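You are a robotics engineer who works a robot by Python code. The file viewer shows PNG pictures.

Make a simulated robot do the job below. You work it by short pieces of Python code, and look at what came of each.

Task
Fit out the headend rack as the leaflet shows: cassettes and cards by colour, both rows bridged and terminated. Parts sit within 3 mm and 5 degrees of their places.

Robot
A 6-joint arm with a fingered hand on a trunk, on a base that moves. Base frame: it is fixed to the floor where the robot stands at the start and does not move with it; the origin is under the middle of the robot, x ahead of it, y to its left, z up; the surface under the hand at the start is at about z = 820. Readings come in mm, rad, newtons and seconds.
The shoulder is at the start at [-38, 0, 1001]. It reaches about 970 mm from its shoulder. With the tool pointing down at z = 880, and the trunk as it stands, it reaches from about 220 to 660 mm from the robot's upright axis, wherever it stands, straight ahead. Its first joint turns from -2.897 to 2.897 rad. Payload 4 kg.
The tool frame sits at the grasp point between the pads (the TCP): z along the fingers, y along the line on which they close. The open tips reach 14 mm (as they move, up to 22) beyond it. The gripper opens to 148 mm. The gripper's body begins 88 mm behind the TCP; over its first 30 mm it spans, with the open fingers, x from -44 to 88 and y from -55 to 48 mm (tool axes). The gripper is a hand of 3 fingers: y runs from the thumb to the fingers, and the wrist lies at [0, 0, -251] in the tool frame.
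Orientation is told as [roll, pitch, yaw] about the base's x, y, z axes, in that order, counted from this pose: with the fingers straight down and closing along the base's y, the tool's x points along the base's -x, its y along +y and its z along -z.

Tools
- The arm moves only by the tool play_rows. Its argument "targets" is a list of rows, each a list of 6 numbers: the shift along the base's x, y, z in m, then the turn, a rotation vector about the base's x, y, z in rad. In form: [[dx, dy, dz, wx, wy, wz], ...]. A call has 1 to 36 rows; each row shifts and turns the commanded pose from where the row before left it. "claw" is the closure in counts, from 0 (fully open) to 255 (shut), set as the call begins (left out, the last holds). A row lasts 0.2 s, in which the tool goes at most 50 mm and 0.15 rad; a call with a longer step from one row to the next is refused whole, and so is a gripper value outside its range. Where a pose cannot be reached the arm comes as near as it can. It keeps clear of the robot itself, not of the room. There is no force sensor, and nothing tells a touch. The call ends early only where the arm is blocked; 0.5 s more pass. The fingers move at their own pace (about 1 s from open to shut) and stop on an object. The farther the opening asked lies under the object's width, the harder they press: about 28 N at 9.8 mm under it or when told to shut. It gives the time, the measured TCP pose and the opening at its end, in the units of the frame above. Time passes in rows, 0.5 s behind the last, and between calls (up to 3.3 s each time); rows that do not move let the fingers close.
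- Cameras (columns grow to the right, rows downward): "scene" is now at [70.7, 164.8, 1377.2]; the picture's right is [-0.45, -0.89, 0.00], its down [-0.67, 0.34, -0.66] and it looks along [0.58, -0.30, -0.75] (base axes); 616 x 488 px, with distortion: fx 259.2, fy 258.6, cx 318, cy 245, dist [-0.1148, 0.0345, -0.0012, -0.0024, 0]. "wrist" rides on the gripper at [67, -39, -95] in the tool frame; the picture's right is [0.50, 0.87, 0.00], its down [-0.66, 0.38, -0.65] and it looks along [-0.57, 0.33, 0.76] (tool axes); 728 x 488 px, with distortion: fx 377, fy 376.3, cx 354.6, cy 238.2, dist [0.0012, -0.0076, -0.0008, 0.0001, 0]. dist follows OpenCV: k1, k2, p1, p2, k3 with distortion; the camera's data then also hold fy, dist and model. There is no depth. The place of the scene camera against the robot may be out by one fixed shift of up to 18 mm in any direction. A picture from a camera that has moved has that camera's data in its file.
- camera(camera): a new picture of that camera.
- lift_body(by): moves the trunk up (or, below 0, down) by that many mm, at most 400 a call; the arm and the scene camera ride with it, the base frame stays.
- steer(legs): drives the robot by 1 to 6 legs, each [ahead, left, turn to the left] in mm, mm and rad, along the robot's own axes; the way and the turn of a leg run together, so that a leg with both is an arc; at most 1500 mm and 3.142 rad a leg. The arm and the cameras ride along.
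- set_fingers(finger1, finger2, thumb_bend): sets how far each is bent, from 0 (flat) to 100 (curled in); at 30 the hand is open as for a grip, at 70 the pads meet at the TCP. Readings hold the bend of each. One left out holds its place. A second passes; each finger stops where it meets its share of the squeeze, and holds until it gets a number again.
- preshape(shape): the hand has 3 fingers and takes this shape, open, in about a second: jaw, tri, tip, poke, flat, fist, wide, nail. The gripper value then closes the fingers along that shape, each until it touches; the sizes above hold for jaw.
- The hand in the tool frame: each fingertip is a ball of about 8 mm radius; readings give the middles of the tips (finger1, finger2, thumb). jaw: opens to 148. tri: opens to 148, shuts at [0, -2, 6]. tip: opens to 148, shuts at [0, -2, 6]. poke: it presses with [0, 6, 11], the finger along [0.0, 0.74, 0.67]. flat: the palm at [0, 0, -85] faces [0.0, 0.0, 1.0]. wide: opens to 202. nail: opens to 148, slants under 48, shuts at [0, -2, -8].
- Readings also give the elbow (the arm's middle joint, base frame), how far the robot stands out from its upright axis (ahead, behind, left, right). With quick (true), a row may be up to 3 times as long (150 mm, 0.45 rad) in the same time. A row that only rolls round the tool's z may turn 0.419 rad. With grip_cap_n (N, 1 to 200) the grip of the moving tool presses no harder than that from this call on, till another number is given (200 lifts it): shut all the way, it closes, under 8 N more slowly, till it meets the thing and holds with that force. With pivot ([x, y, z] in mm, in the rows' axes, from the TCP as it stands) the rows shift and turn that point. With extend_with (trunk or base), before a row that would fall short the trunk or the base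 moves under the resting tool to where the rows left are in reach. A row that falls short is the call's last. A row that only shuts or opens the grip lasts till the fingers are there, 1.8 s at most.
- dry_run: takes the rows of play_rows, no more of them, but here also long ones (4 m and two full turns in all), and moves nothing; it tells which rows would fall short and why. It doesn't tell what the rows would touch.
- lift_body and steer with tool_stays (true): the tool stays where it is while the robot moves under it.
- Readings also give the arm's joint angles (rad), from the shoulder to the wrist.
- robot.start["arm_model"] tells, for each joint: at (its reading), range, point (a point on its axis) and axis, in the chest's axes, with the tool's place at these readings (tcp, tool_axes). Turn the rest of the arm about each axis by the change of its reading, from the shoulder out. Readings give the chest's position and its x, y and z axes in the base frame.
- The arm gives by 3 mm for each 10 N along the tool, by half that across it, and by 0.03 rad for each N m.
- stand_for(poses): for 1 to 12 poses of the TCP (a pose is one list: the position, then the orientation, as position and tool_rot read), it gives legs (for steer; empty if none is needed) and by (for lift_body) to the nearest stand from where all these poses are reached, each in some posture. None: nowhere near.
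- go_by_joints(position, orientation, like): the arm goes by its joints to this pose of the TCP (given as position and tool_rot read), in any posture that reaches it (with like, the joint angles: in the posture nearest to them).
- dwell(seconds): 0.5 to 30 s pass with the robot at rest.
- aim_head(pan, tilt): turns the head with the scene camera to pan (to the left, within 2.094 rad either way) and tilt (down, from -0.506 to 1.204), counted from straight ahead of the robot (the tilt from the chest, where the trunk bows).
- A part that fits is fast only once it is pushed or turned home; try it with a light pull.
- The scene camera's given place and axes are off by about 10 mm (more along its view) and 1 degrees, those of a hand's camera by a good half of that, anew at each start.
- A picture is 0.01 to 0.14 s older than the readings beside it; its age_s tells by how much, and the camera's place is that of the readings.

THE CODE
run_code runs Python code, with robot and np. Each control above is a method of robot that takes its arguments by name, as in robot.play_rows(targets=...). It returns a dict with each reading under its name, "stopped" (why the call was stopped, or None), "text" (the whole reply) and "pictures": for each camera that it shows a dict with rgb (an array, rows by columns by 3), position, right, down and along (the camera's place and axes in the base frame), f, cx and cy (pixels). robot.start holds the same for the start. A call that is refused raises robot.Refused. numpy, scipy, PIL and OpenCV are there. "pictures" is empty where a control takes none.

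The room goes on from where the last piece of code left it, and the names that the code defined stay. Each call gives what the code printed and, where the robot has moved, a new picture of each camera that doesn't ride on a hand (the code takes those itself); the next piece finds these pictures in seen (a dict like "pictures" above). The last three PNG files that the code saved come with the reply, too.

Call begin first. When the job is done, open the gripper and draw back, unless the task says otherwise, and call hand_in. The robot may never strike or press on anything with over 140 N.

Request:
begin()

```text
The code runs in /workdir/runs/start0.
time_s: 0.0
position: [448.6, -19.1, 1088.6]
tool_rot: [0.001, 0.001, 0.001]
width: 148.0
shape: jaw
bend: [30.0, 30.0, 30.0]
fingertips: [[71.1, 40.8, 6.2], [-71.4, 41.1, 5.6], [0.7, -81.7, 6.4]]
joint angles: [0.045, 0.082, 0.0, 1.433, 0.009, 1.429, -1.618]
elbow: [103.4, -3.2, 1349.9]
trunk travel left (down, up): [-150.0, 167.0]
robot x, y, heading: [-1.6, 0.2, -0.002]
stands out: [532.0, 316.0, 358.0, 260.0]
chest position: [-67.0, 0.1, 1007.3]
chest axes: [[0.9806, 0.0, -0.196], [0.0, 1.0, 0.0], [0.196, 0.0, 0.9806]]
head pan, tilt: [-0.471, 0.855]
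at 0 s; pictures: scene
```

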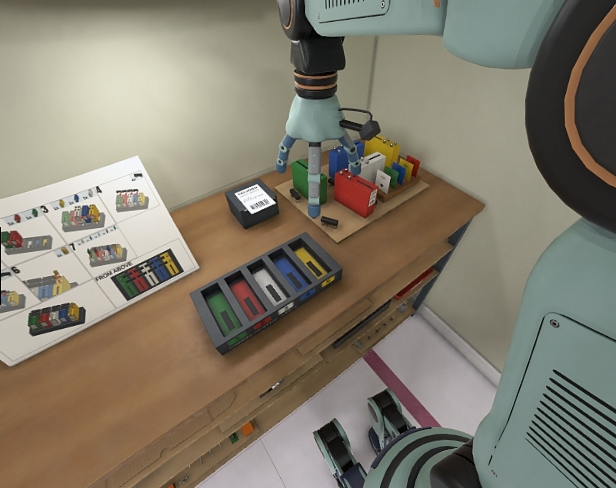

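```python
import os, json
from PIL import Image
print(os.getcwd())
for k,v in robot.start.items():
    if k!='pictures': print(k, v)
print({k:v for k,v in robot.start['pictures']['scene'].items() if k!='rgb'})
r=robot.camera(camera='wrist')
print({k:v for k,v in r['pictures']['wrist'].items() if k!='rgb'})
Image.fromarray(r['pictures']['wrist']['rgb']).save('w.png')
im=Image.fromarray(robot.start['pictures']['scene']['rgb']); im.resize((im.width*2,im.height*2),Image.LANCZOS).save('s.png')
```

```text
/workdir/runs/start0
stopped None
text time_s: 0.0
position: [448.6, -19.1, 1088.6]
tool_rot: [0.001, 0.001, 0.001]
width: 148.0
shape: jaw
bend: [30.0, 30.0, 30.0]
fingertips: [[71.1, 40.8, 6.2], [-71.4, 41.1, 5.6], [0.7, -81.7, 6.4]]
joint angles: [0.045, 0.082, 0.0, 1.433, 0.009, 1.429, -1.618]
elbow: [103.4, -3.2, 1349.9]
trunk travel left (down, up): [-150.0, 167.0]
robot x, y, heading: [-1.6, 0.2, -0.002]
stands out: [532.0, 316.0, 358.0, 260.0]
chest position: [-67.0, 0.1, 1007.3]
chest axes: [[0.9806, 0.0, -0.196], [0.0, 1.0, 0.0], [0.196, 0.0, 0.9806]]
head pan, tilt: [-0.471, 0.855]
time_s 0.0
position [448.6, -19.1, 1088.6]
tool_rot [0.001, 0.001, 0.001]
width 148.0
shape jaw
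bend [30.0, 30.0, 30.0]
fingertips [[71.1, 40.8, 6.2], [-71.4, 41.1, 5.6], [0.7, -81.7, 6.4]]
joint angles [0.045, 0.082, 0.0, 1.433, 0.009, 1.429, -1.618]
elbow [103.4, -3.2, 1349.9]
trunk travel left (down, up) [-150.0, 167.0]
robot x, y, heading [-1.6, 0.2, -0.002]
stands out [532.0, 316.0, 358.0, 260.0]
chest position [-67.0, 0.1, 1007.3]
chest axes [[0.9806, 0.0, -0.196], [0.0, 1.0, 0.0], [0.196, 0.0, 0.9806]]
head pan, tilt [-0.471, 0.855]
arm_model {'at': [0.04625, 0.08133, 0.0, 1.43361, 0.00908, 1.42942, -1.6174], 'range': [[-2.86234, 2.86234], [-1.46608, 2.05949], [0.0, 0.0], [0.03491, 2.56563], [-2.86234, 2.86234], [-2.00713, 2.00713], [-3.00197, 3.00197]], 'point': [[30.0, 0.0, -167.5], [30.0, 0.0, 0.0], [39.1, -0.4, 111.9], [98.3, -3.2, 370.1], [206.4, -8.2, 414.2], [440.8, -19.0, 427.3], [454.6, -19.0, 358.7]], 'axis': [[0.0, 0.0, -1.0], [0.0462, 0.9989, 0.0], [0.0, 0.0, 0.0], [0.0462, 0.9989, 0.0], [0.9974, -0.0461, 0.0557], [0.0456, 0.9989, 0.0091], [0.1961, 0.0, -0.9806]], 'slides': [False, False, False, False, False, False, False], 'tcp': [490.0, -19.0, 181.5], 'tool_axes': [[-0.9806, 0.0, -0.1961], [0.0, 1.0, 0.0], [0.1961, 0.0, -0.9806]]}
{'position': array([  70.7,  164.8, 1377.2]), 'right': array([-0.4538, -0.8911,  0.    ]), 'down': array([-0.6726,  0.3426, -0.6559]), 'along': array([ 0.5845, -0.2977, -0.7549]), 'f': 259.2, 'cx': 318.0, 'cy': 245.0, 'fy': 258.6, 'dist': array([-0.1148,  0.0345, -0.0012, -0.0024,  0.    ]), 'model': 'radial', 'age_s': 0.028}
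{'position': array([ 381.9,  -56.3, 1183.1]), 'right': array([-5.001e-01,  8.660e-01,  2.000e-04]), 'down': array([0.6552, 0.3783, 0.6539]), 'along': array([ 0.5662,  0.3271, -0.7566]), 'f': 377.0, 'cx': 354.6, 'cy': 238.2, 'fy': 376.3, 'dist': array([ 0.0012, -0.0076, -0.0008,  0.0001,  0.    ]), 'model': 'radial', 'age_s': 0.049}
at 0 s; pictures: w.png, s.png
```

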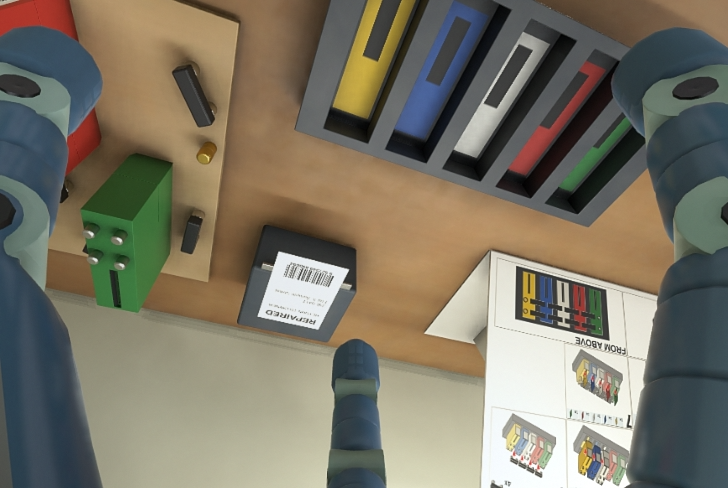

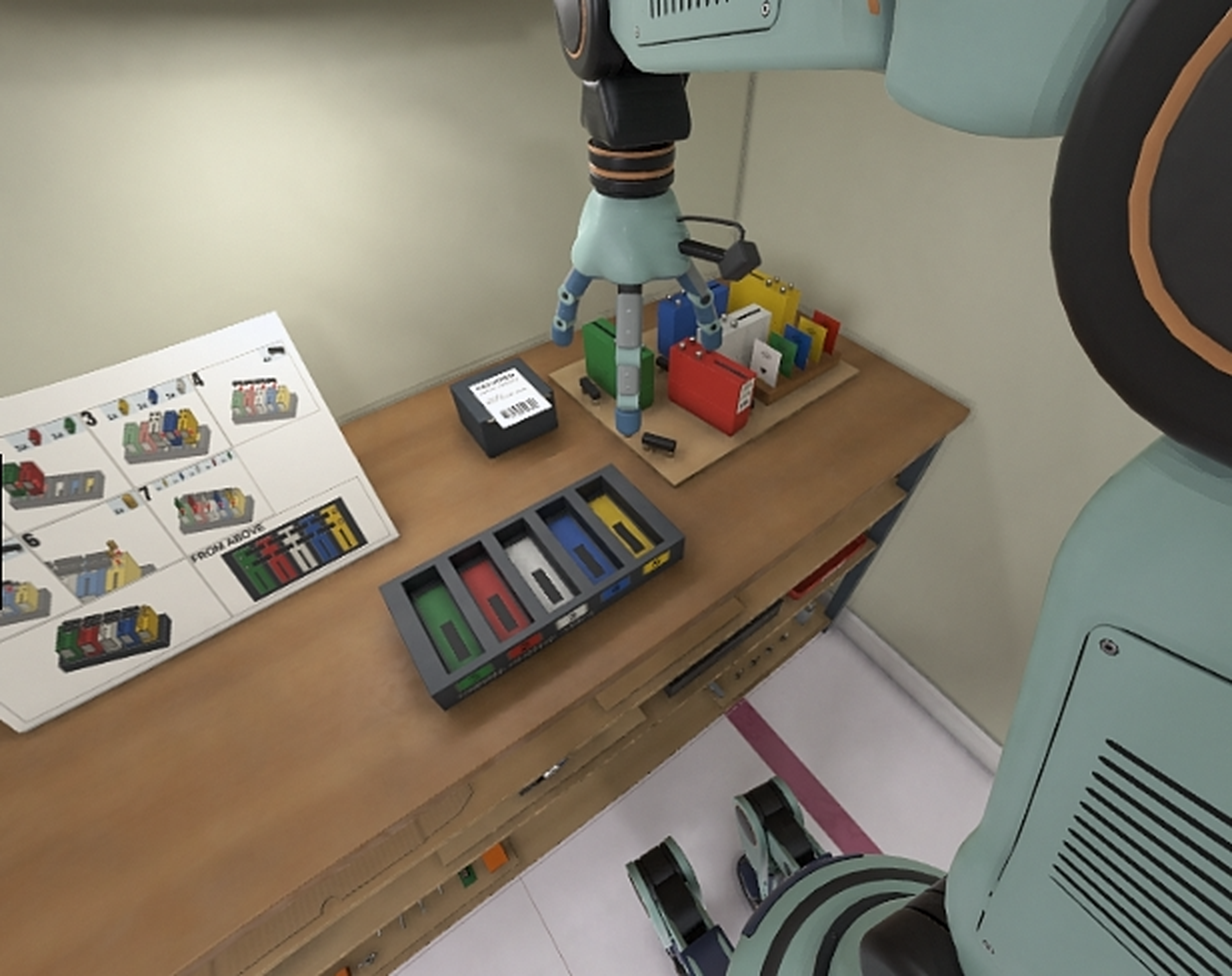

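```python
lib = r'''
import numpy as np, cv2, pickle, os
from PIL import Image, ImageDraw
from scipy.spatial.transform import Rotation as Rot
np.set_printoptions(precision=2, suppress=True, linewidth=160)
R0=np.diag([-1.,1,-1])
def rpy2R(rpy): return Rot.from_euler('xyz',rpy).as_matrix()@R0
def R2rpy(R): return Rot.from_matrix(R@R0.T).as_euler('xyz')
def Kd(c): return np.array([[c['f'],0,c['cx']],[0,c.get('fy',c['f']),c['cy']],[0,0,1.]]), np.array(c.get('dist',np.zeros(5)),float)
def camR(c):
    M=np.array([c['right'],c['down'],c['along']],float).T
    u,s,vt=np.linalg.svd(M); return u@vt
def ray(c,u,v):
    K,d=Kd(c)
    p=cv2.undistortPointsIter(np.array([[[u,v]]],float),K,d,None,None,(3,50,1e-9))[0,0]
    r=camR(c)@np.array([p[0],p[1],1.]); return r/np.linalg.norm(r)
def onz(c,u,v,z):
    r=ray(c,u,v); o=np.array(c['position'],float); return o+r*(z-o[2])/r[2]
def proj(c,P):
    K,d=Kd(c); P=np.atleast_2d(np.array(P,float))
    Q=(P-np.array(c['position']))@camR(c)
    return cv2.projectPoints(Q,np.zeros(3),np.zeros(3),K,d)[0][:,0]
def tri(obs):
    A=np.zeros((3,3));b=np.zeros(3)
    for c,u,v in obs:
        r=ray(c,u,v);M=np.eye(3)-np.outer(r,r);A+=M;b+=M@np.array(c['position'])
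    P=np.linalg.solve(A,b)
    return P,[np.round(proj(c,P)[0]-[u,v],1) for c,u,v in obs]
def crop(c,box,s=3,name='c.png',grid=0,marks=None):
    rgb=c['rgb'] if isinstance(c,dict) else c
    x0,y0,x1,y1=box
    im=Image.fromarray(rgb).crop(box); im=im.resize((int(im.width*s),int(im.height*s)),Image.BICUBIC)
    d=ImageDraw.Draw(im)
    if grid:
        for x in range((x0//grid+1)*grid,x1,grid):
            X=(x-x0+.5)*s; d.line([X,0,X,8],fill=(255,0,255)); d.text((X+2,8),str(x),fill=(255,0,255))
            for y in range((y0//grid+1)*grid,y1,grid):
                Y=(y-y0+.5)*s; d.line([X-2,Y,X+2,Y],fill=(255,0,255)); d.line([X,Y-2,X,Y+2],fill=(255,0,255))
        for y in range((y0//grid+1)*grid,y1,grid):
            Y=(y-y0+.5)*s; d.line([0,Y,8,Y],fill=(255,0,255)); d.text((10,Y-5),str(y),fill=(255,0,255))
    if marks is not None:
        for u,v in marks:
            X=(u-x0+.5)*s;Y=(v-y0+.5)*s; d.ellipse([X-2,Y-2,X+2,Y+2],outline=(0,255,255))
    if name: im.save(name)
    return im
'''
open('lib.py','w').write(lib); exec(lib)
S0=robot.start['pictures']['scene']; W0=r['pictures']['wrist']
for n,(u,v) in dict(rackFL=(222,354),rackFR=(341,277),leafBR=(199,268),leafBL=(10,365),trayFL=(337,243),trayFR=(429,185),trayBL=(275,187),tabFR=(485,205),box=(246,228)).items():
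    print(n,onz(S0,u,v,820))
print(tri([(S0,199,268),(W0,491,250)]))
print(tri([(S0,307,232),(W0,296,129)]))
print(tri([(S0,190,293),(W0,589,226)]))
print(tri([(S0,275,187),(W0,209,283)]))
print(tri([(S0,337,243),(W0,240,21)]))
```

```text
rackFL [319.16 268.   820.  ]
rackFR [377.52 -58.07 820.  ]
leafBR [574.05 268.46 820.  ]
leafBL [494.64 693.12 820.  ]
trayFL [ 484.17 -106.98  820.  ]
trayFR [ 577.75 -554.55  820.  ]
trayBL [816.63 -43.02 820.  ]
tabFR [ 401.62 -659.5   820.  ]
box [662.73 109.16 820.  ]
(array([584.58, 271.07, 811.44]), [array([-0.5, -0.6]), array([ 0.1, -1.7])])
(array([532.15, -31.22, 860.63]), [array([-1.5, -0.9]), array([-1.2, -5.7])])
(array([476.91, 295.72, 859.9 ]), [array([-0.8, -0.8]), array([ 0.1, -2.4])])
(array([803.66, -37.9 , 835.41]), [array([-0.6, -1.2]), array([ 0.9, -3.4])])
(array([ 491.45, -108.72,  812.54]), [array([-0.9, -0.2]), array([-1.6, -3.2])])
at 0 s; pictures: none, as the robot has not moved
```

```python
lib2 = r'''
ST={}
def upd(r):
    ST['r']=r; ST['p']=np.array(r['position'],float); ST['R']=rpy2R(r['tool_rot'])
    if r.get('stopped'): print('STOPPED:',r['stopped'])
    return r
def rows_to(p0,Ra,p1,Rb,step=40,astep=0.13,nmin=1):
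    d=np.array(p1,float)-p0; w=Rot.from_matrix(Rb@Ra.T).as_rotvec()
    n=int(max(nmin,np.ceil(np.linalg.norm(d)/step),np.ceil(np.linalg.norm(w)/astep)))
    return [list(d/n/1000)+list(w/n)]*n
def show(r=None):
    r=r or ST['r']; print('t',r['time_s'],'p',r['position'],'rot',r['tool_rot'],'w',r['width'],'bend',r['bend'],'q',r['joint angles'])
def play(rows,**kw):
    rows=[[float(x) for x in q] for q in rows]
    for i in range(0,len(rows),36):
        r=upd(robot.play_rows(targets=rows[i:i+36],**kw))
        if r.get('stopped'): break
    return r
def goto(p,R=None,step=40,astep=0.13,quiet=False,**kw):
    if R is None: R=ST['R']
    R=np.array(R,float)
    if R.shape==(3,): R=rpy2R(R)
    r=play(rows_to(ST['p'],ST['R'],p,R,step,astep),**kw)
    if not quiet: show()
    return r
PICS={}
def pic(name,cam='wrist',save=True,rot=False):
    r=robot.camera(camera=cam); c=r['pictures'][cam]; c=dict(c)
    if 'position' in r: upd(r)
    c['tcp']=ST['p'].copy(); c['Rt']=ST['R'].copy(); c['tips']=ST['r']['fingertips']
    PICS[name]=c
    os.makedirs('pk',exist_ok=True); pickle.dump(c,open('pk/'+name+'.pk','wb'))
    if save:
        im=Image.fromarray(c['rgb'])
        if rot: im=im.rotate(180)
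        im.save(name+'.png')
    return c
'''
open('lib2.py','w').write(lib2); exec(lib2)
print(r.keys())
upd(robot.start)
r=goto([440,400,1090],[0,0,-0.3])
print(r['text']); print(r['pictures'].keys())
c=pic('l1',rot=True)
```

```text
dict_keys(['stopped', 'text', 'taken', 'pictures'])
t 2.7 p [440.6, 402.1, 1088.1] rot [0.0, -0.001, -0.299] w 148.0 bend [30.0, 30.0, 30.0] q [-0.785, 0.641, 0.0, 0.599, -0.143, 1.759, -0.522]
time_s: 2.7
position: [440.6, 402.1, 1088.1]
tool_rot: [0.0, -0.001, -0.299]
width: 148.0
shape: jaw
bend: [30.0, 30.0, 30.0]
fingertips: [[71.1, 40.8, 6.2], [-71.4, 41.1, 5.6], [0.7, -81.7, 6.4]]
joint angles: [-0.785, 0.641, 0.0, 0.599, -0.143, 1.759, -0.522]
elbow: [191.4, 181.2, 1239.6]
joints allow a turn about the tool's z of: [3.491, -2.443]
trunk travel left (down, up): [-150.0, 167.0]
robot x, y, heading: [-1.6, 0.2, -0.002]
stands out: [531.0, 316.0, 474.0, 260.0]
chest position: [-67.1, -0.2, 1007.3]
chest axes: [[0.9806, 0.0, -0.1959], [0.0001, 1.0, 0.0003], [0.1959, -0.0004, 0.9806]]
head pan, tilt: [-0.471, 0.855]
dict_keys([])
at 3 s; pictures: scene, l1.png
```

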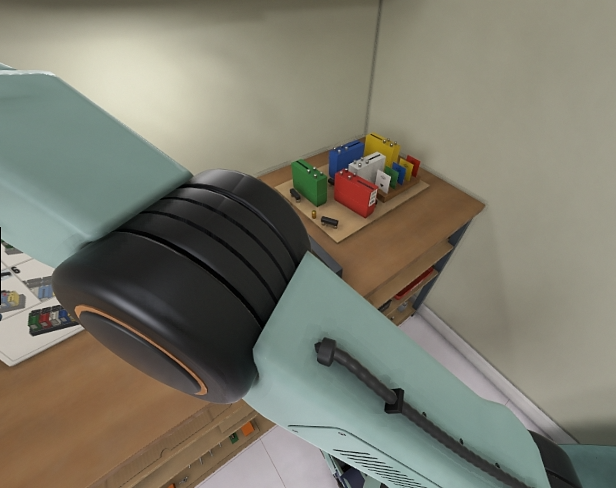

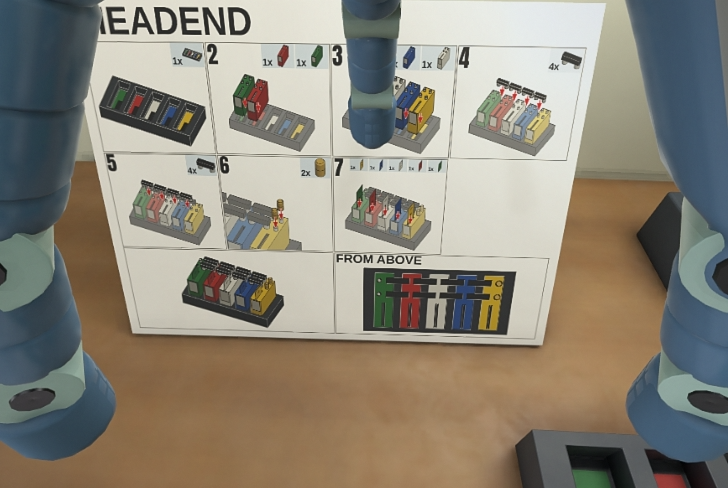

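```python
c=PICS['l1']
def un(u,v): return (727-u,487-v)
print(tri([(S0,138,155),(c,*un(606,2))]))
print(tri([(S0,199,268),(c,*un(542,346))]))
print(tri([(S0,10,365),(c,*un(133,334))]))
im=Image.fromarray(c['rgb']).rotate(180).crop((80,30,620,350)); im.resize((1620,960),Image.LANCZOS).save('c.png')
```

```text
(array([ 705.19,  290.45, 1097.38]), [array([0.2, 0.2]), array([0. , 0.8])])
(array([561.74, 262.96, 841.  ]), [array([ 0.1, -2.1]), array([ 3.1, -4.6])])
(array([498.83, 690.33, 813.58]), [array([ 5.5, -1.8]), array([7.2, 1. ])])
at 3 s; pictures: c.png
```

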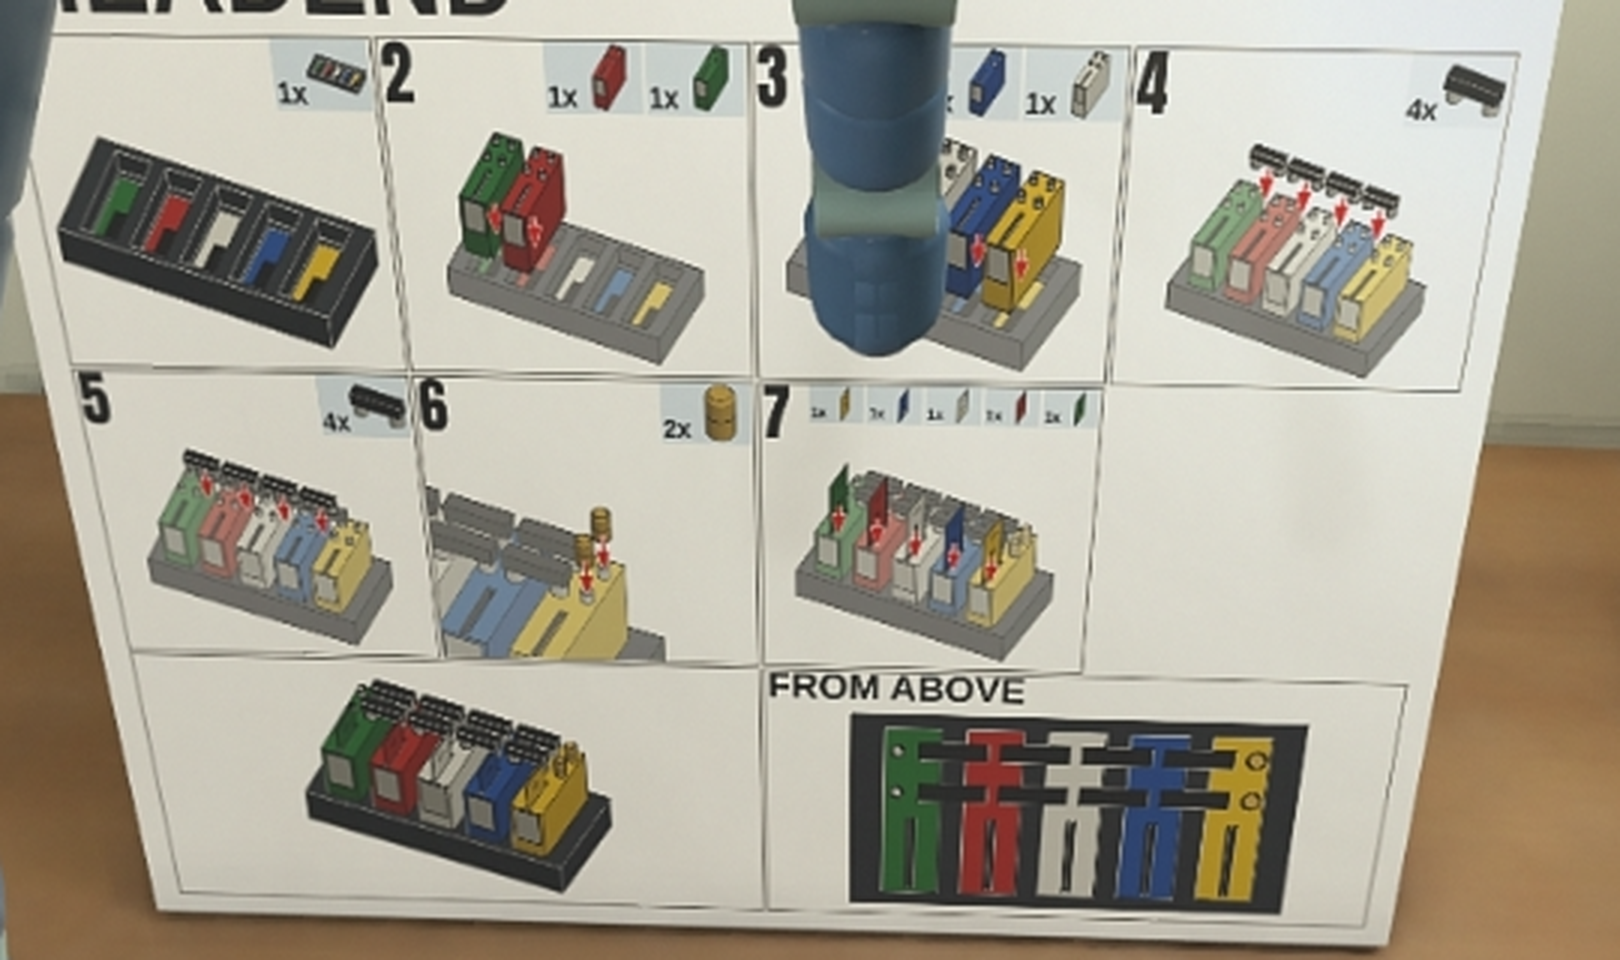

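```python
CP=np.array([67,-39,-95.]); CR=np.array([[0.5,0.866,0],[-0.6552,0.3783,-0.6539],[-0.5662,0.3271,0.7566]]).T
def tcp_for(target,dist,rpy):
    R=rpy2R(rpy); cam=np.array(target,float)-dist*(R@CR[:,2]); return cam-R@CP
A=np.array([575,270,820.]);B=np.array([497,692,820.]);C=np.array([705,290,1097.])
n=np.cross(B-A,C-A);n/=np.linalg.norm(n); n*=-np.sign(n[0]); print(n)
def onleaf(c,u,v):
    r=ray(c,u,v);o=np.array(c['position']);return o+r*((A-o)@n)/(r@n)
c=PICS['l1']
T={k:onleaf(c,*un(*v)) for k,v in dict(s4=(510,110),s7=(400,215),s56=(220,210),fa=(440,295),s23=(330,100)).items()}
for k,t in T.items():
    rpy=[0,-0.2,-0.33]; p=tcp_for(t,210,rpy); R=rpy2R(rpy)
    tips=[p+R@np.array(x) for x in ST['r']['fingertips']]
    print(k,t,p,[round((x-A)@n) for x in tips],[round(x[2]) for x in tips])
```

```text
[-0.89 -0.16  0.43]
s4 [ 663.03  340.14 1029.24] [ 593.27  332.65 1081.54] [113, 15, 119] [1061, 1090, 1075]
s7 [609.37 415.18 946.82] [539.62 407.68 999.12] [113, 15, 119] [979, 1008, 993]
s56 [579.39 576.72 946.55] [509.64 569.23 998.85] [113, 15, 119] [979, 1008, 992]
fa [582.78 366.09 872.91] [513.03 358.59 925.21] [113, 15, 119] [905, 934, 919]
s23 [ 638.62  482.57 1033.22] [ 568.87  475.08 1085.52] [113, 15, 119] [1065, 1094, 1079]
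at 3 s; pictures: none, as the robot has not moved
```

```python
rpy=[0,-0.2,-0.33]
for k in ['s4','s7','s56']:
    t=T[k]+np.array([0,0,10]); p=tcp_for(t,255,rpy)
    goto(p,rpy)
    c=pic('l_'+k,save=False)
    im=Image.fromarray(c['rgb']).rotate(180).crop((110,100,620,440)); im.resize((1530,1020),Image.LANCZOS).save('c_'+k+'.png')
```

```text
t 3.7 p [496.8, 363.3, 1104.9] rot [0.002, -0.098, -0.317] w 148.0 bend [30.0, 30.0, 30.0] q [-0.709, 0.808, 0.0, 0.199, -0.225, 1.92, -0.642]
t 4.9 p [505.1, 401.7, 1036.9] rot [-0.003, -0.196, -0.333] w 148.0 bend [30.0, 30.0, 30.0] q [-0.77, 0.719, 0.0, 0.618, -0.312, 1.573, -0.499]
t 5.8 p [499.0, 436.1, 1036.2] rot [-0.002, -0.205, -0.33] w 148.0 bend [30.0, 30.0, 30.0] q [-0.819, 0.881, 0.0, 0.309, -0.333, 1.717, -0.501]
at 6 s; pictures: scene, c_s4.png, c_s7.png, c_s56.png
```

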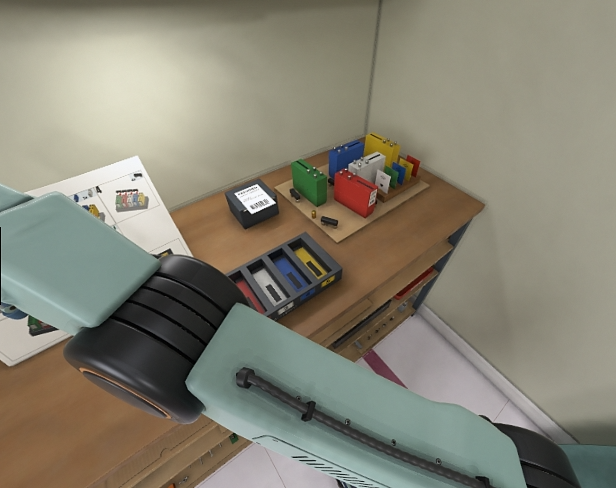

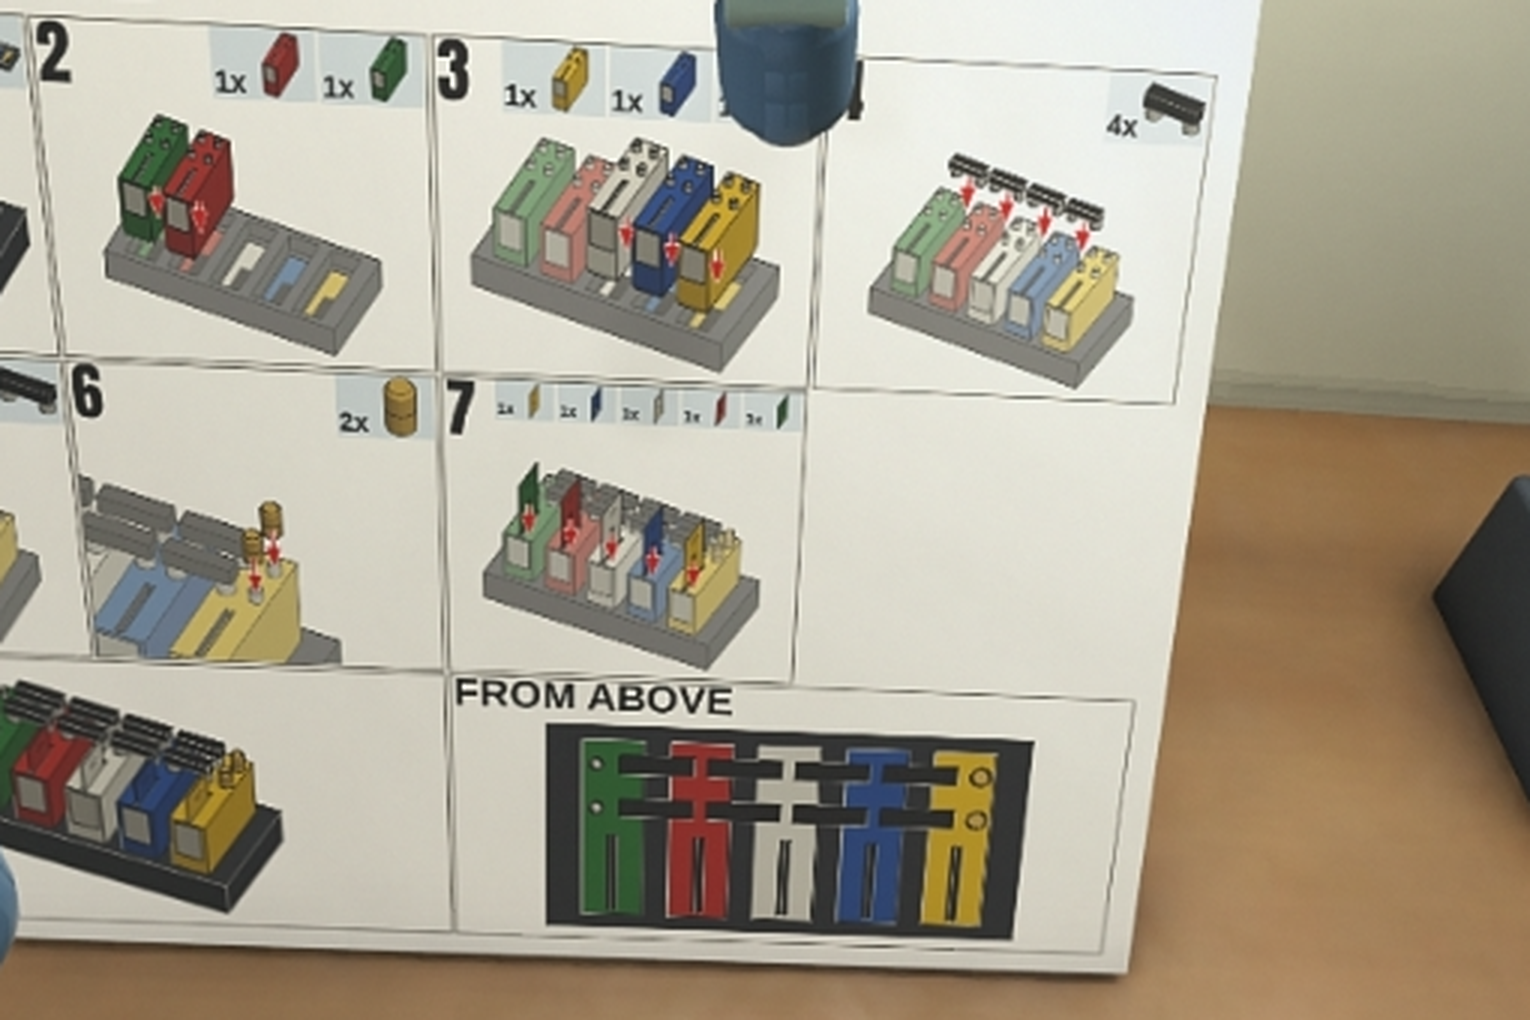

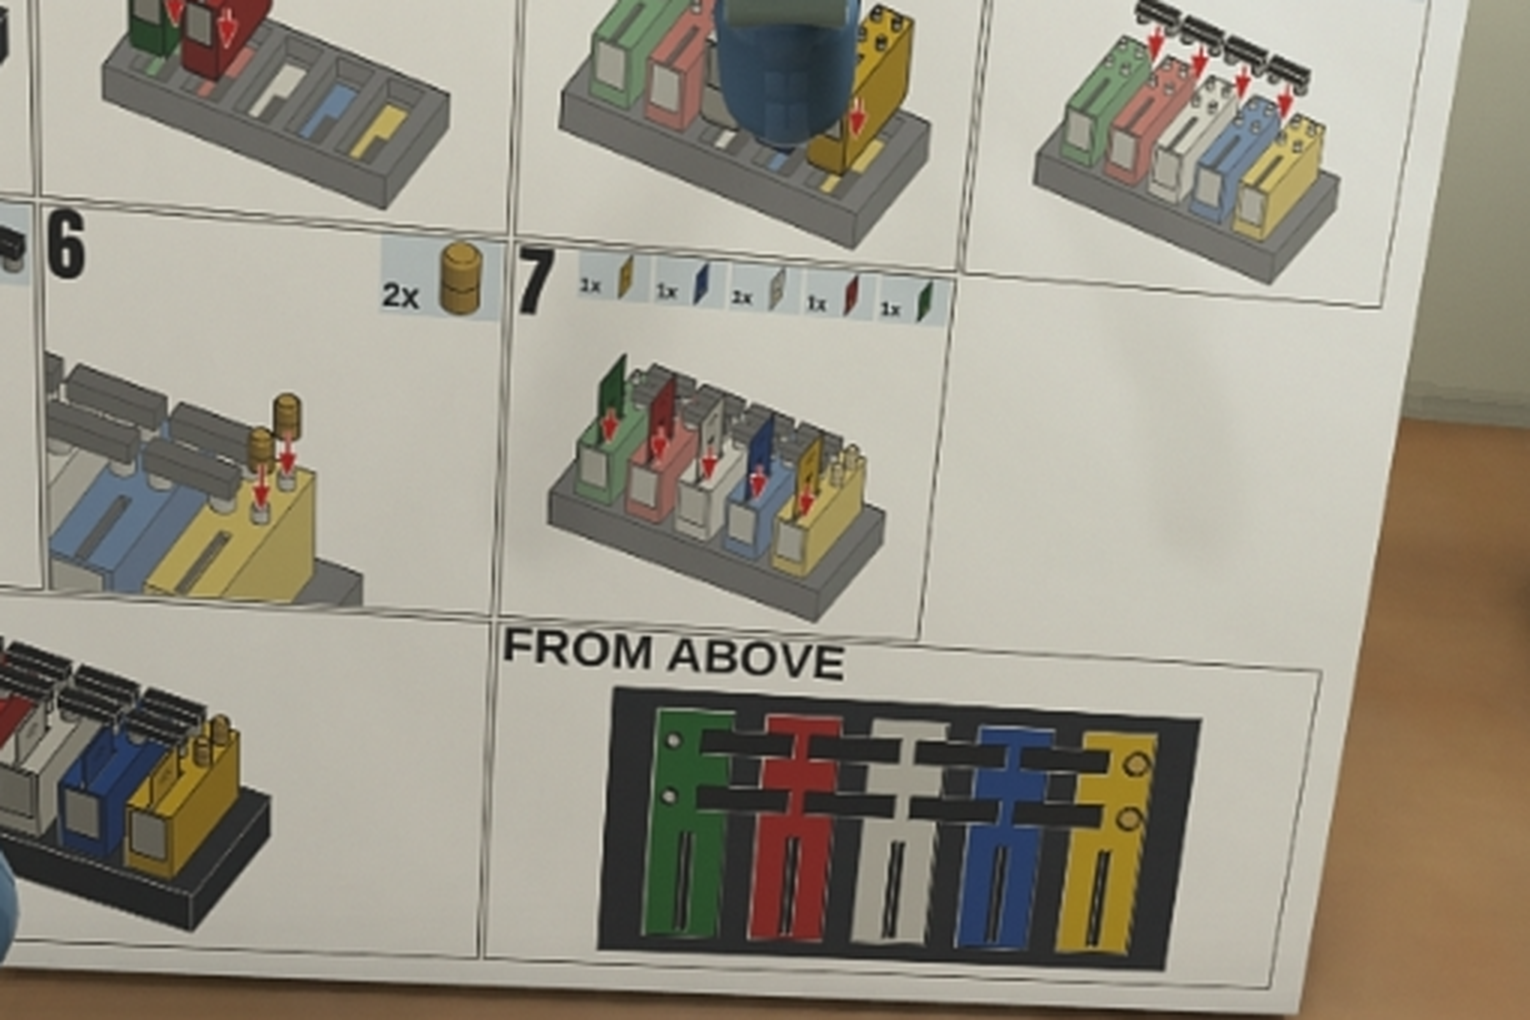

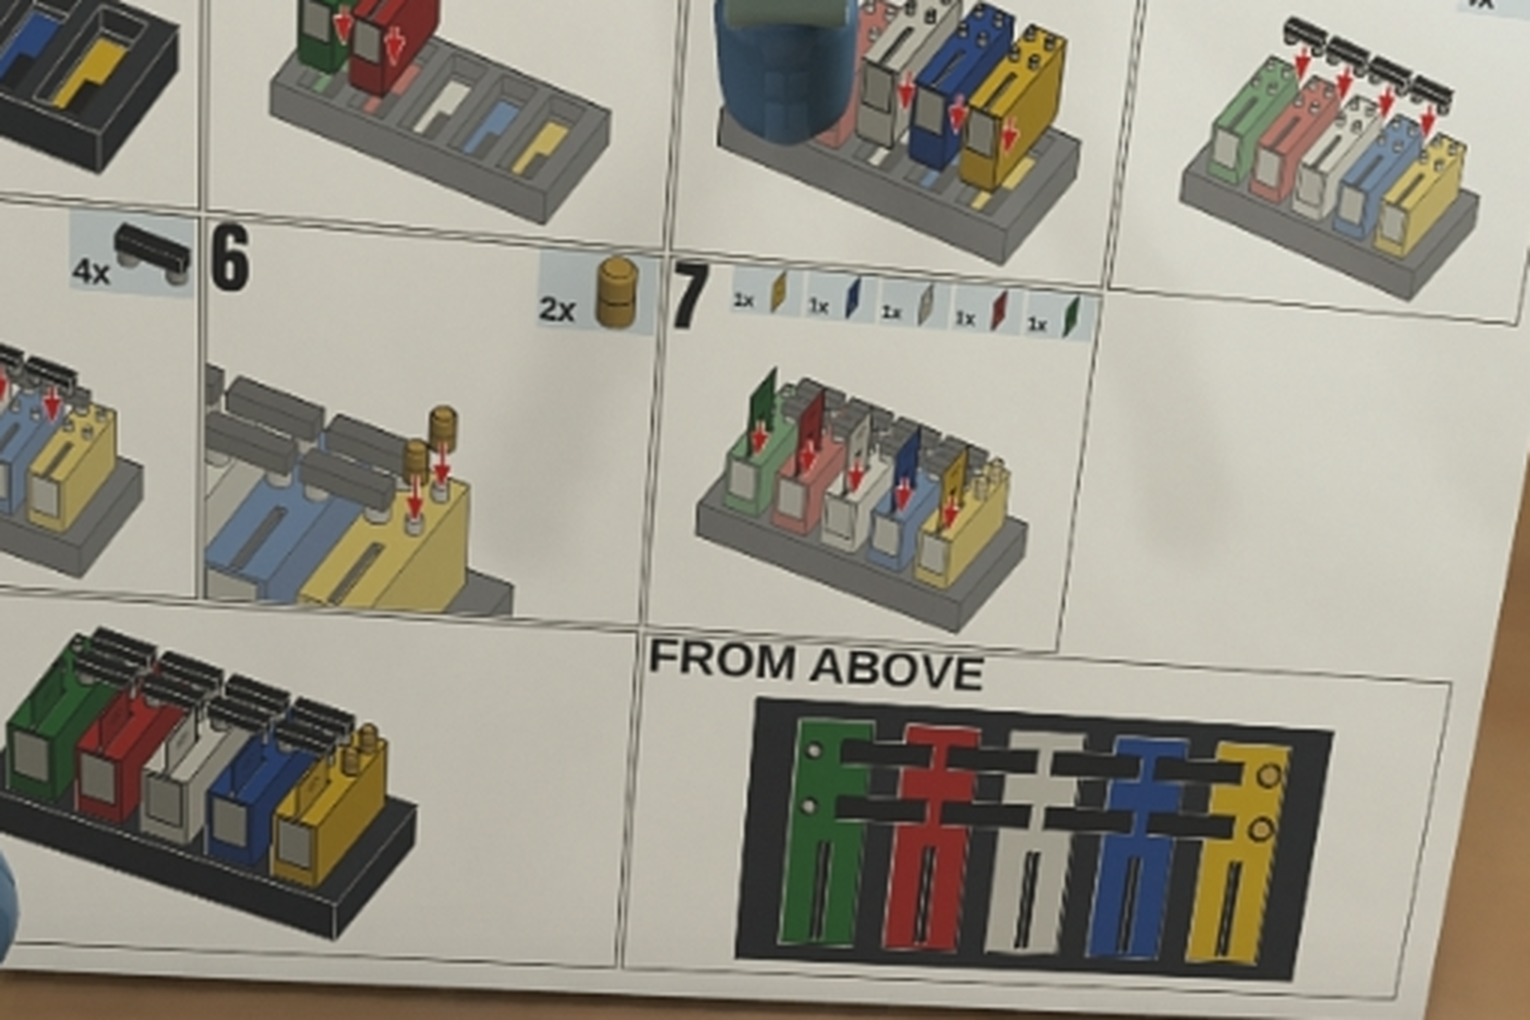

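```python
goto([420,300,1100],[0,0,-0.3])
goto([480,-130,1090],[0,0,-0.9])
c=pic('t1',save=False); crop(c,(0,0,728,488),2,None).rotate(180).save('a.png')
goto([470,-330,1090],[0,0,-0.7])
c=pic('t2',save=False); crop(c,(0,0,728,488),2,None).rotate(180).save('b.png')
```

```text
t 7.5 p [417.5, 297.2, 1100.2] rot [-0.003, 0.0, -0.304] w 148.0 bend [30.0, 30.0, 30.0] q [-0.668, 0.29, 0.0, 1.143, -0.122, 1.552, -0.607]
t 10.2 p [480.9, -126.9, 1090.7] rot [0.001, 0.004, -0.893] w 148.0 bend [30.0, 30.0, 30.0] q [0.281, 0.229, 0.0, 1.218, 0.059, 1.506, -0.956]
t 11.8 p [468.3, -330.7, 1091.1] rot [0.007, 0.004, -0.707] w 148.0 bend [30.0, 30.0, 30.0] q [0.66, 0.52, 0.0, 0.784, 0.129, 1.682, -1.501]
at 12 s; pictures: scene, a.png, b.png
```

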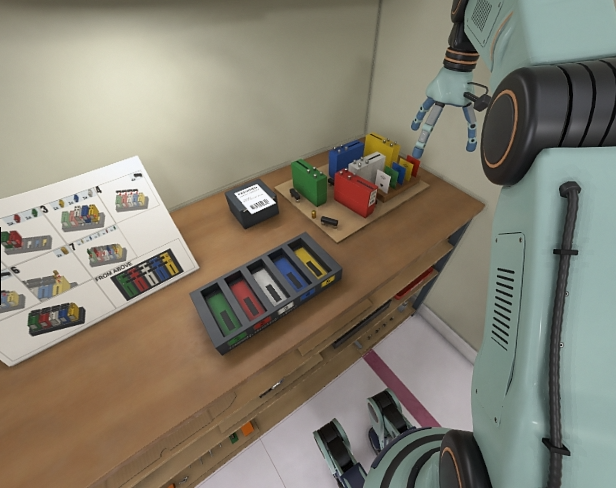

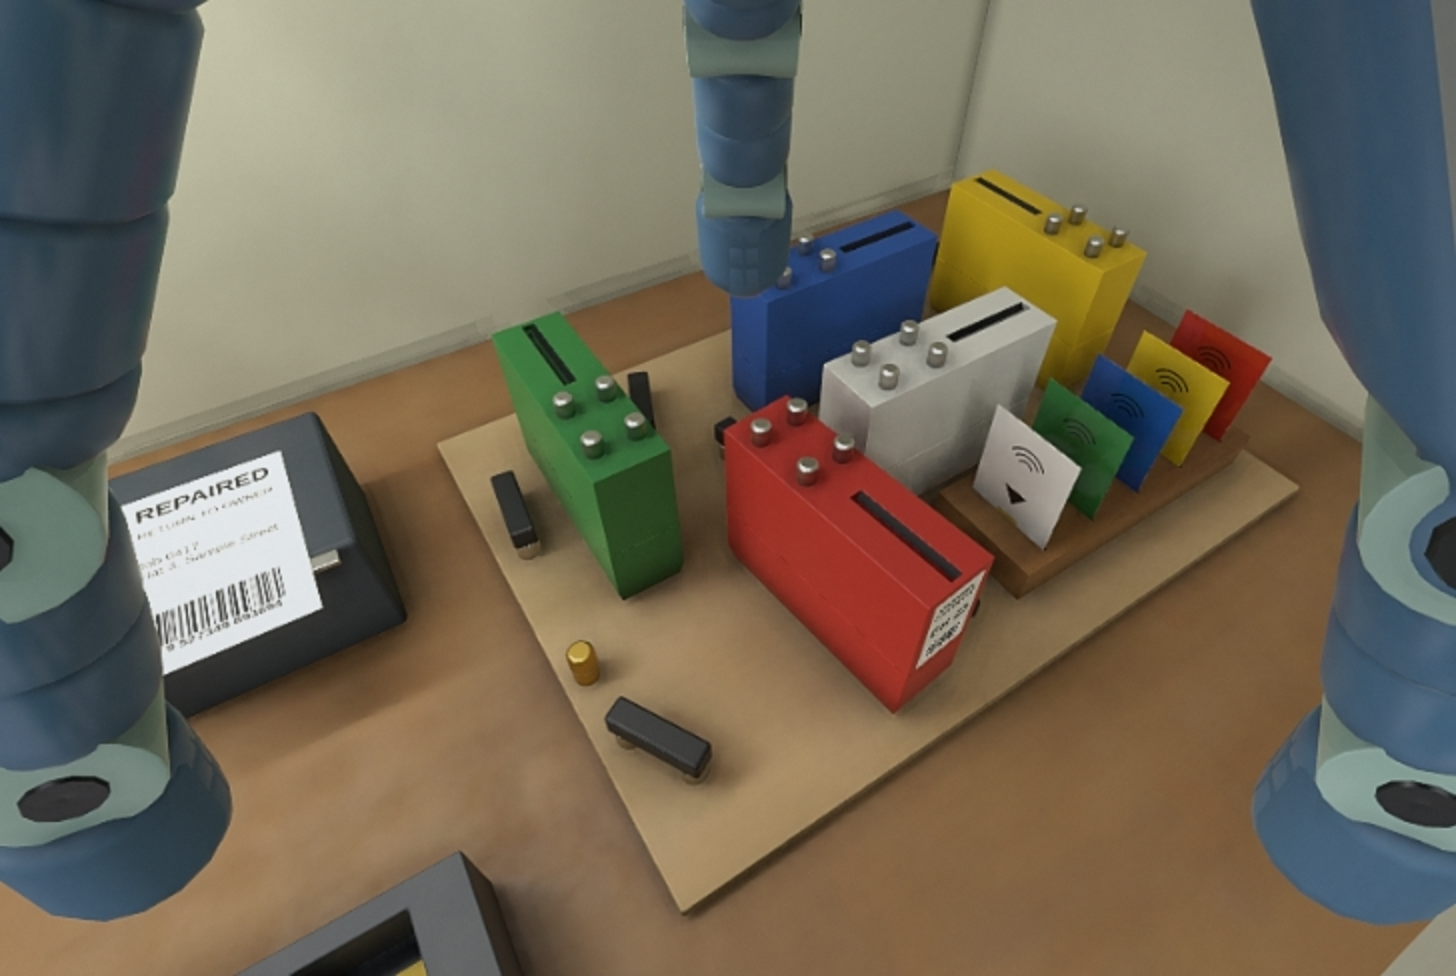

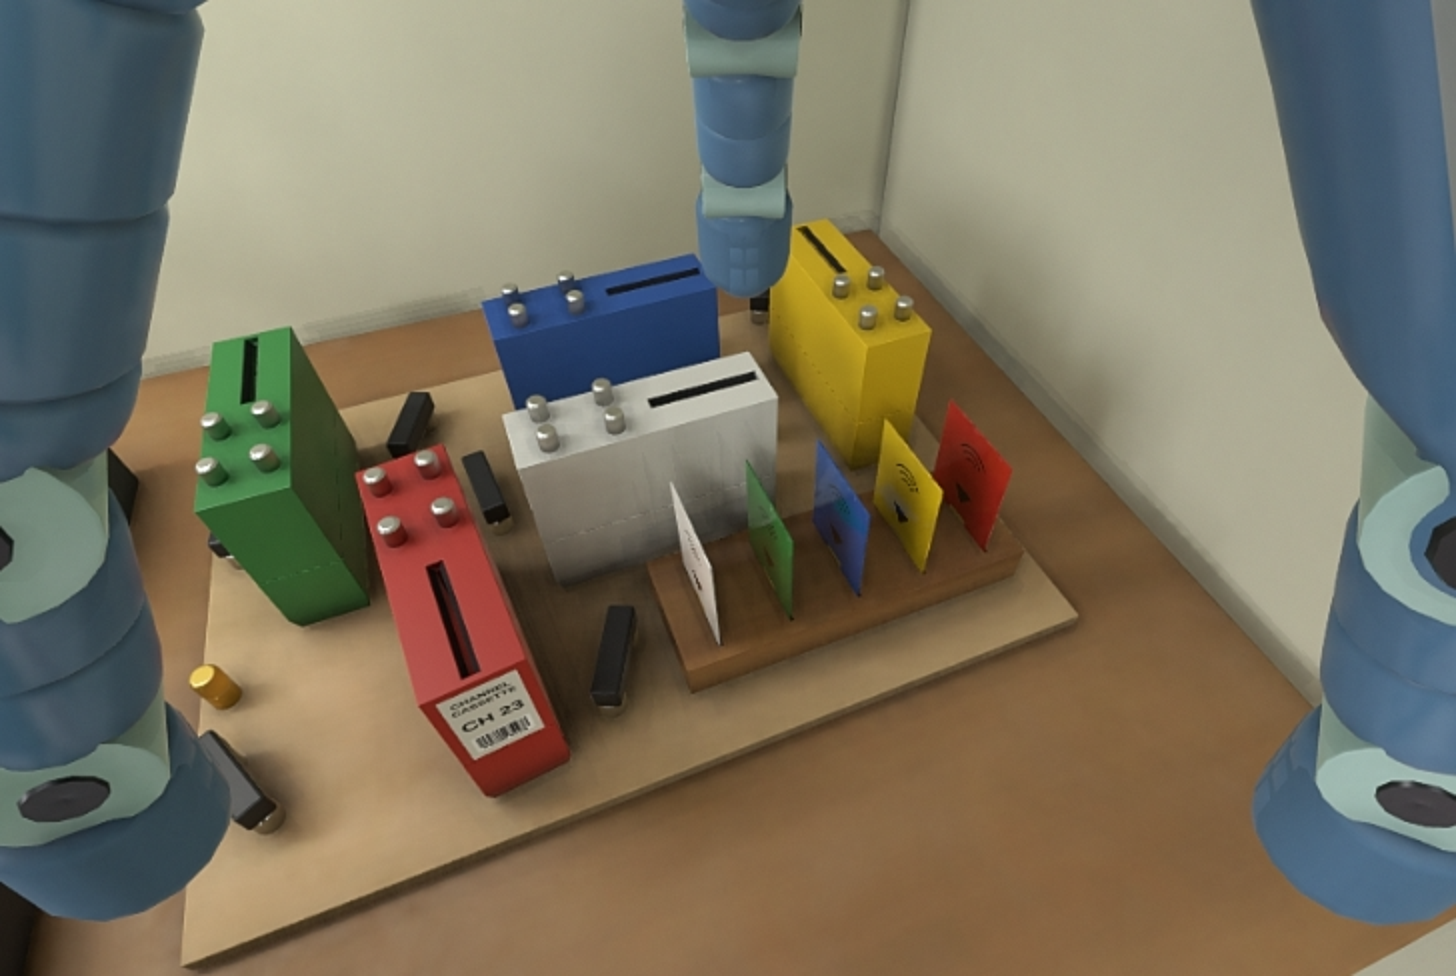

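```python
for k,c in PICS.items():
    Rt=c['Rt']; print(k, Rt.T@(c['position']-c['tcp']), Rot.from_matrix((Rt.T@camR(c))@CR.T).as_rotvec()*1000)
def U(u,v,s=2): return (727-((u+.5)/s-.5),487-((v+.5)/s-.5))
t1,t2=PICS['t1'],PICS['t2']
for nme,a,b in [('g',(591,438),(207,466)),('g',(636,420),(263,452)),('r',(807,466),(388,525)),('r',(797,405),(427,458)),('w',(888,371),(546,433)),('w',(908,327),(601,386)),('y',(1094,242),(868,313)),('y',(1077,210),(875,273)),('tray',(684,910),(184,964)),('tray',(1298,487),(1077,614)),('term',(580,650),(205,676)),('redbot',(895,711),(493,796)),('redtop',(934,606),(420,703)),('redtop',(993,556),(526,657)),('redtop',(725,431),(356,472))]:
    print(nme,tri([(t1,*U(*a)),(t2,*U(*b))]))
for P in [[[750,-470,900,0,0,0]],[[750,-470,900,0,0,0],[420,230,900,0,0,0]],[[700,-100,900,0,0,0],[420,230,900,0,0,0]]]:
    print(robot.stand_for(poses=P)['text'])
```

```text
l1 [ 68.27 -38.24 -96.07] [ 1.9  -0.79  1.71]
l_s4 [ 65.51 -37.6  -94.44] [-0.85  1.6   0.16]
l_s7 [ 67.29 -39.06 -95.21] [-0.78 -1.74  0.21]
l_s56 [ 67.81 -39.13 -94.3 ] [ 1.59 -1.3   2.55]
t1 [ 68.23 -37.46 -94.57] [0.35 0.69 2.35]
t2 [ 67.92 -40.21 -94.81] [-0.96 -1.53 -0.13]
g (array([ 663.93, -120.34,  941.64]), [array([-0., -0.]), array([0., 0.])])
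g (array([ 668.85, -142.96,  941.02]), [array([0. , 0.2]), array([-0. , -0.2])])
r (array([ 612.25, -205.24,  941.65]), [array([0.1, 0.4]), array([-0. , -0.5])])
r (array([ 650.56, -217.45,  941.02]), [array([0. , 0.1]), array([-0. , -0.1])])
w (array([ 657.79, -270.53,  940.08]), [array([0. , 0.1]), array([-0. , -0.1])])
w (array([ 686.22, -297.83,  940.14]), [array([0. , 0.2]), array([-0. , -0.3])])
y (array([ 720.47, -445.52,  939.37]), [array([0. , 0.2]), array([-0. , -0.3])])
y (array([ 756.51, -460.46,  939.51]), [array([0. , 0.6]), array([-0. , -0.7])])
tray (array([488.84, -99.82, 831.07]), [array([0. , 0.1]), array([ 0. , -0.1])])
tray (array([ 576.01, -534.12,  830.55]), [array([0.2, 0.6]), array([-0.1, -0.7])])
term (array([611.56, -87.98, 853.87]), [array([-0.1, -0.4]), array([-0. ,  0.5])])
redbot (array([ 533.33, -223.82,  836.01]), [array([-0. , -0.1]), array([-0. ,  0.1])])
redtop (array([ 531.39, -223.45,  934.6 ]), [array([0. , 0.1]), array([ 0. , -0.2])])
redtop (array([ 544.91, -260.13,  931.87]), [array([-0., -0.]), array([0., 0.])])
redtop (array([ 656.04, -182.43,  932.12]), [array([0.2, 0.8]), array([-0.1, -0.8])])
legs: [[75.0, -375.0, 0.0], [0.0, 0.0, 1.571]]
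by: 100.0
legs: None
by: None
legs: [[75.0, -225.0, 0.0]]
by: 100.0
at 12 s; pictures: scene
```

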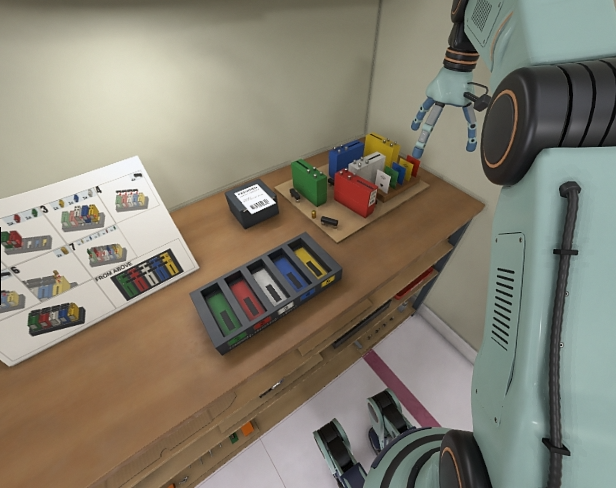

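```python
goto([440,-200,1090],[0,0,-0.5])
ims=[]
for i,(pan,tilt) in enumerate([(0.2,1.2),(-1.2,1.0),(1.5,1.0),(-0.6,1.2)]):
    robot.aim_head(pan=pan,tilt=tilt); c=pic('h%d'%i,'scene',save=False); ims.append(c['rgb'])
Image.fromarray(np.vstack([np.hstack(ims[:2]),np.hstack(ims[2:])])).save('a.png')
r=robot.aim_head(pan=-0.471,tilt=0.855); print(r['text'])
for uv in [(485,205),(98,470),(300,330)]: print(onz(S0,*uv,825))
for uv in [(420,315),(497,385),(413,313)]: print(onz(S0,*uv,0))
```

```text
t 13.0 p [440.7, -198.0, 1090.4] rot [-0.006, -0.004, -0.49] w 148.0 bend [30.0, 30.0, 30.0] q [0.457, 0.185, 0.0, 1.304, 0.08, 1.471, -1.538]
time_s: 22.8
position: [440.5, -198.5, 1090.6]
tool_rot: [-0.004, -0.002, -0.492]
width: 148.0
shape: jaw
bend: [30.0, 30.0, 30.0]
fingertips: [[71.1, 40.8, 6.2], [-71.4, 41.1, 5.6], [0.7, -81.7, 6.4]]
joint angles: [0.459, 0.187, 0.0, 1.3, 0.084, 1.475, -1.538]
elbow: [124.0, -46.9, 1333.1]
trunk travel left (down, up): [-150.0, 167.0]
robot x, y, heading: [-1.6, 0.2, -0.002]
stands out: [531.0, 316.0, 358.0, 284.0]
chest position: [-67.6, 0.2, 1007.3]
chest axes: [[0.9806, 0.0, -0.1962], [0.0, 1.0, 0.0], [0.1962, 0.0, 0.9806]]
head pan, tilt: [-0.473, 0.853]
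[ 398.65 -652.1   825.  ]
[214.28 508.03 825.  ]
[293.14  96.14 825.  ]
[ 383.2  -662.84    0.  ]
[-116.14 -760.46    0.  ]
[ 413.31 -634.25    0.  ]
at 23 s; pictures: scene, a.png
```

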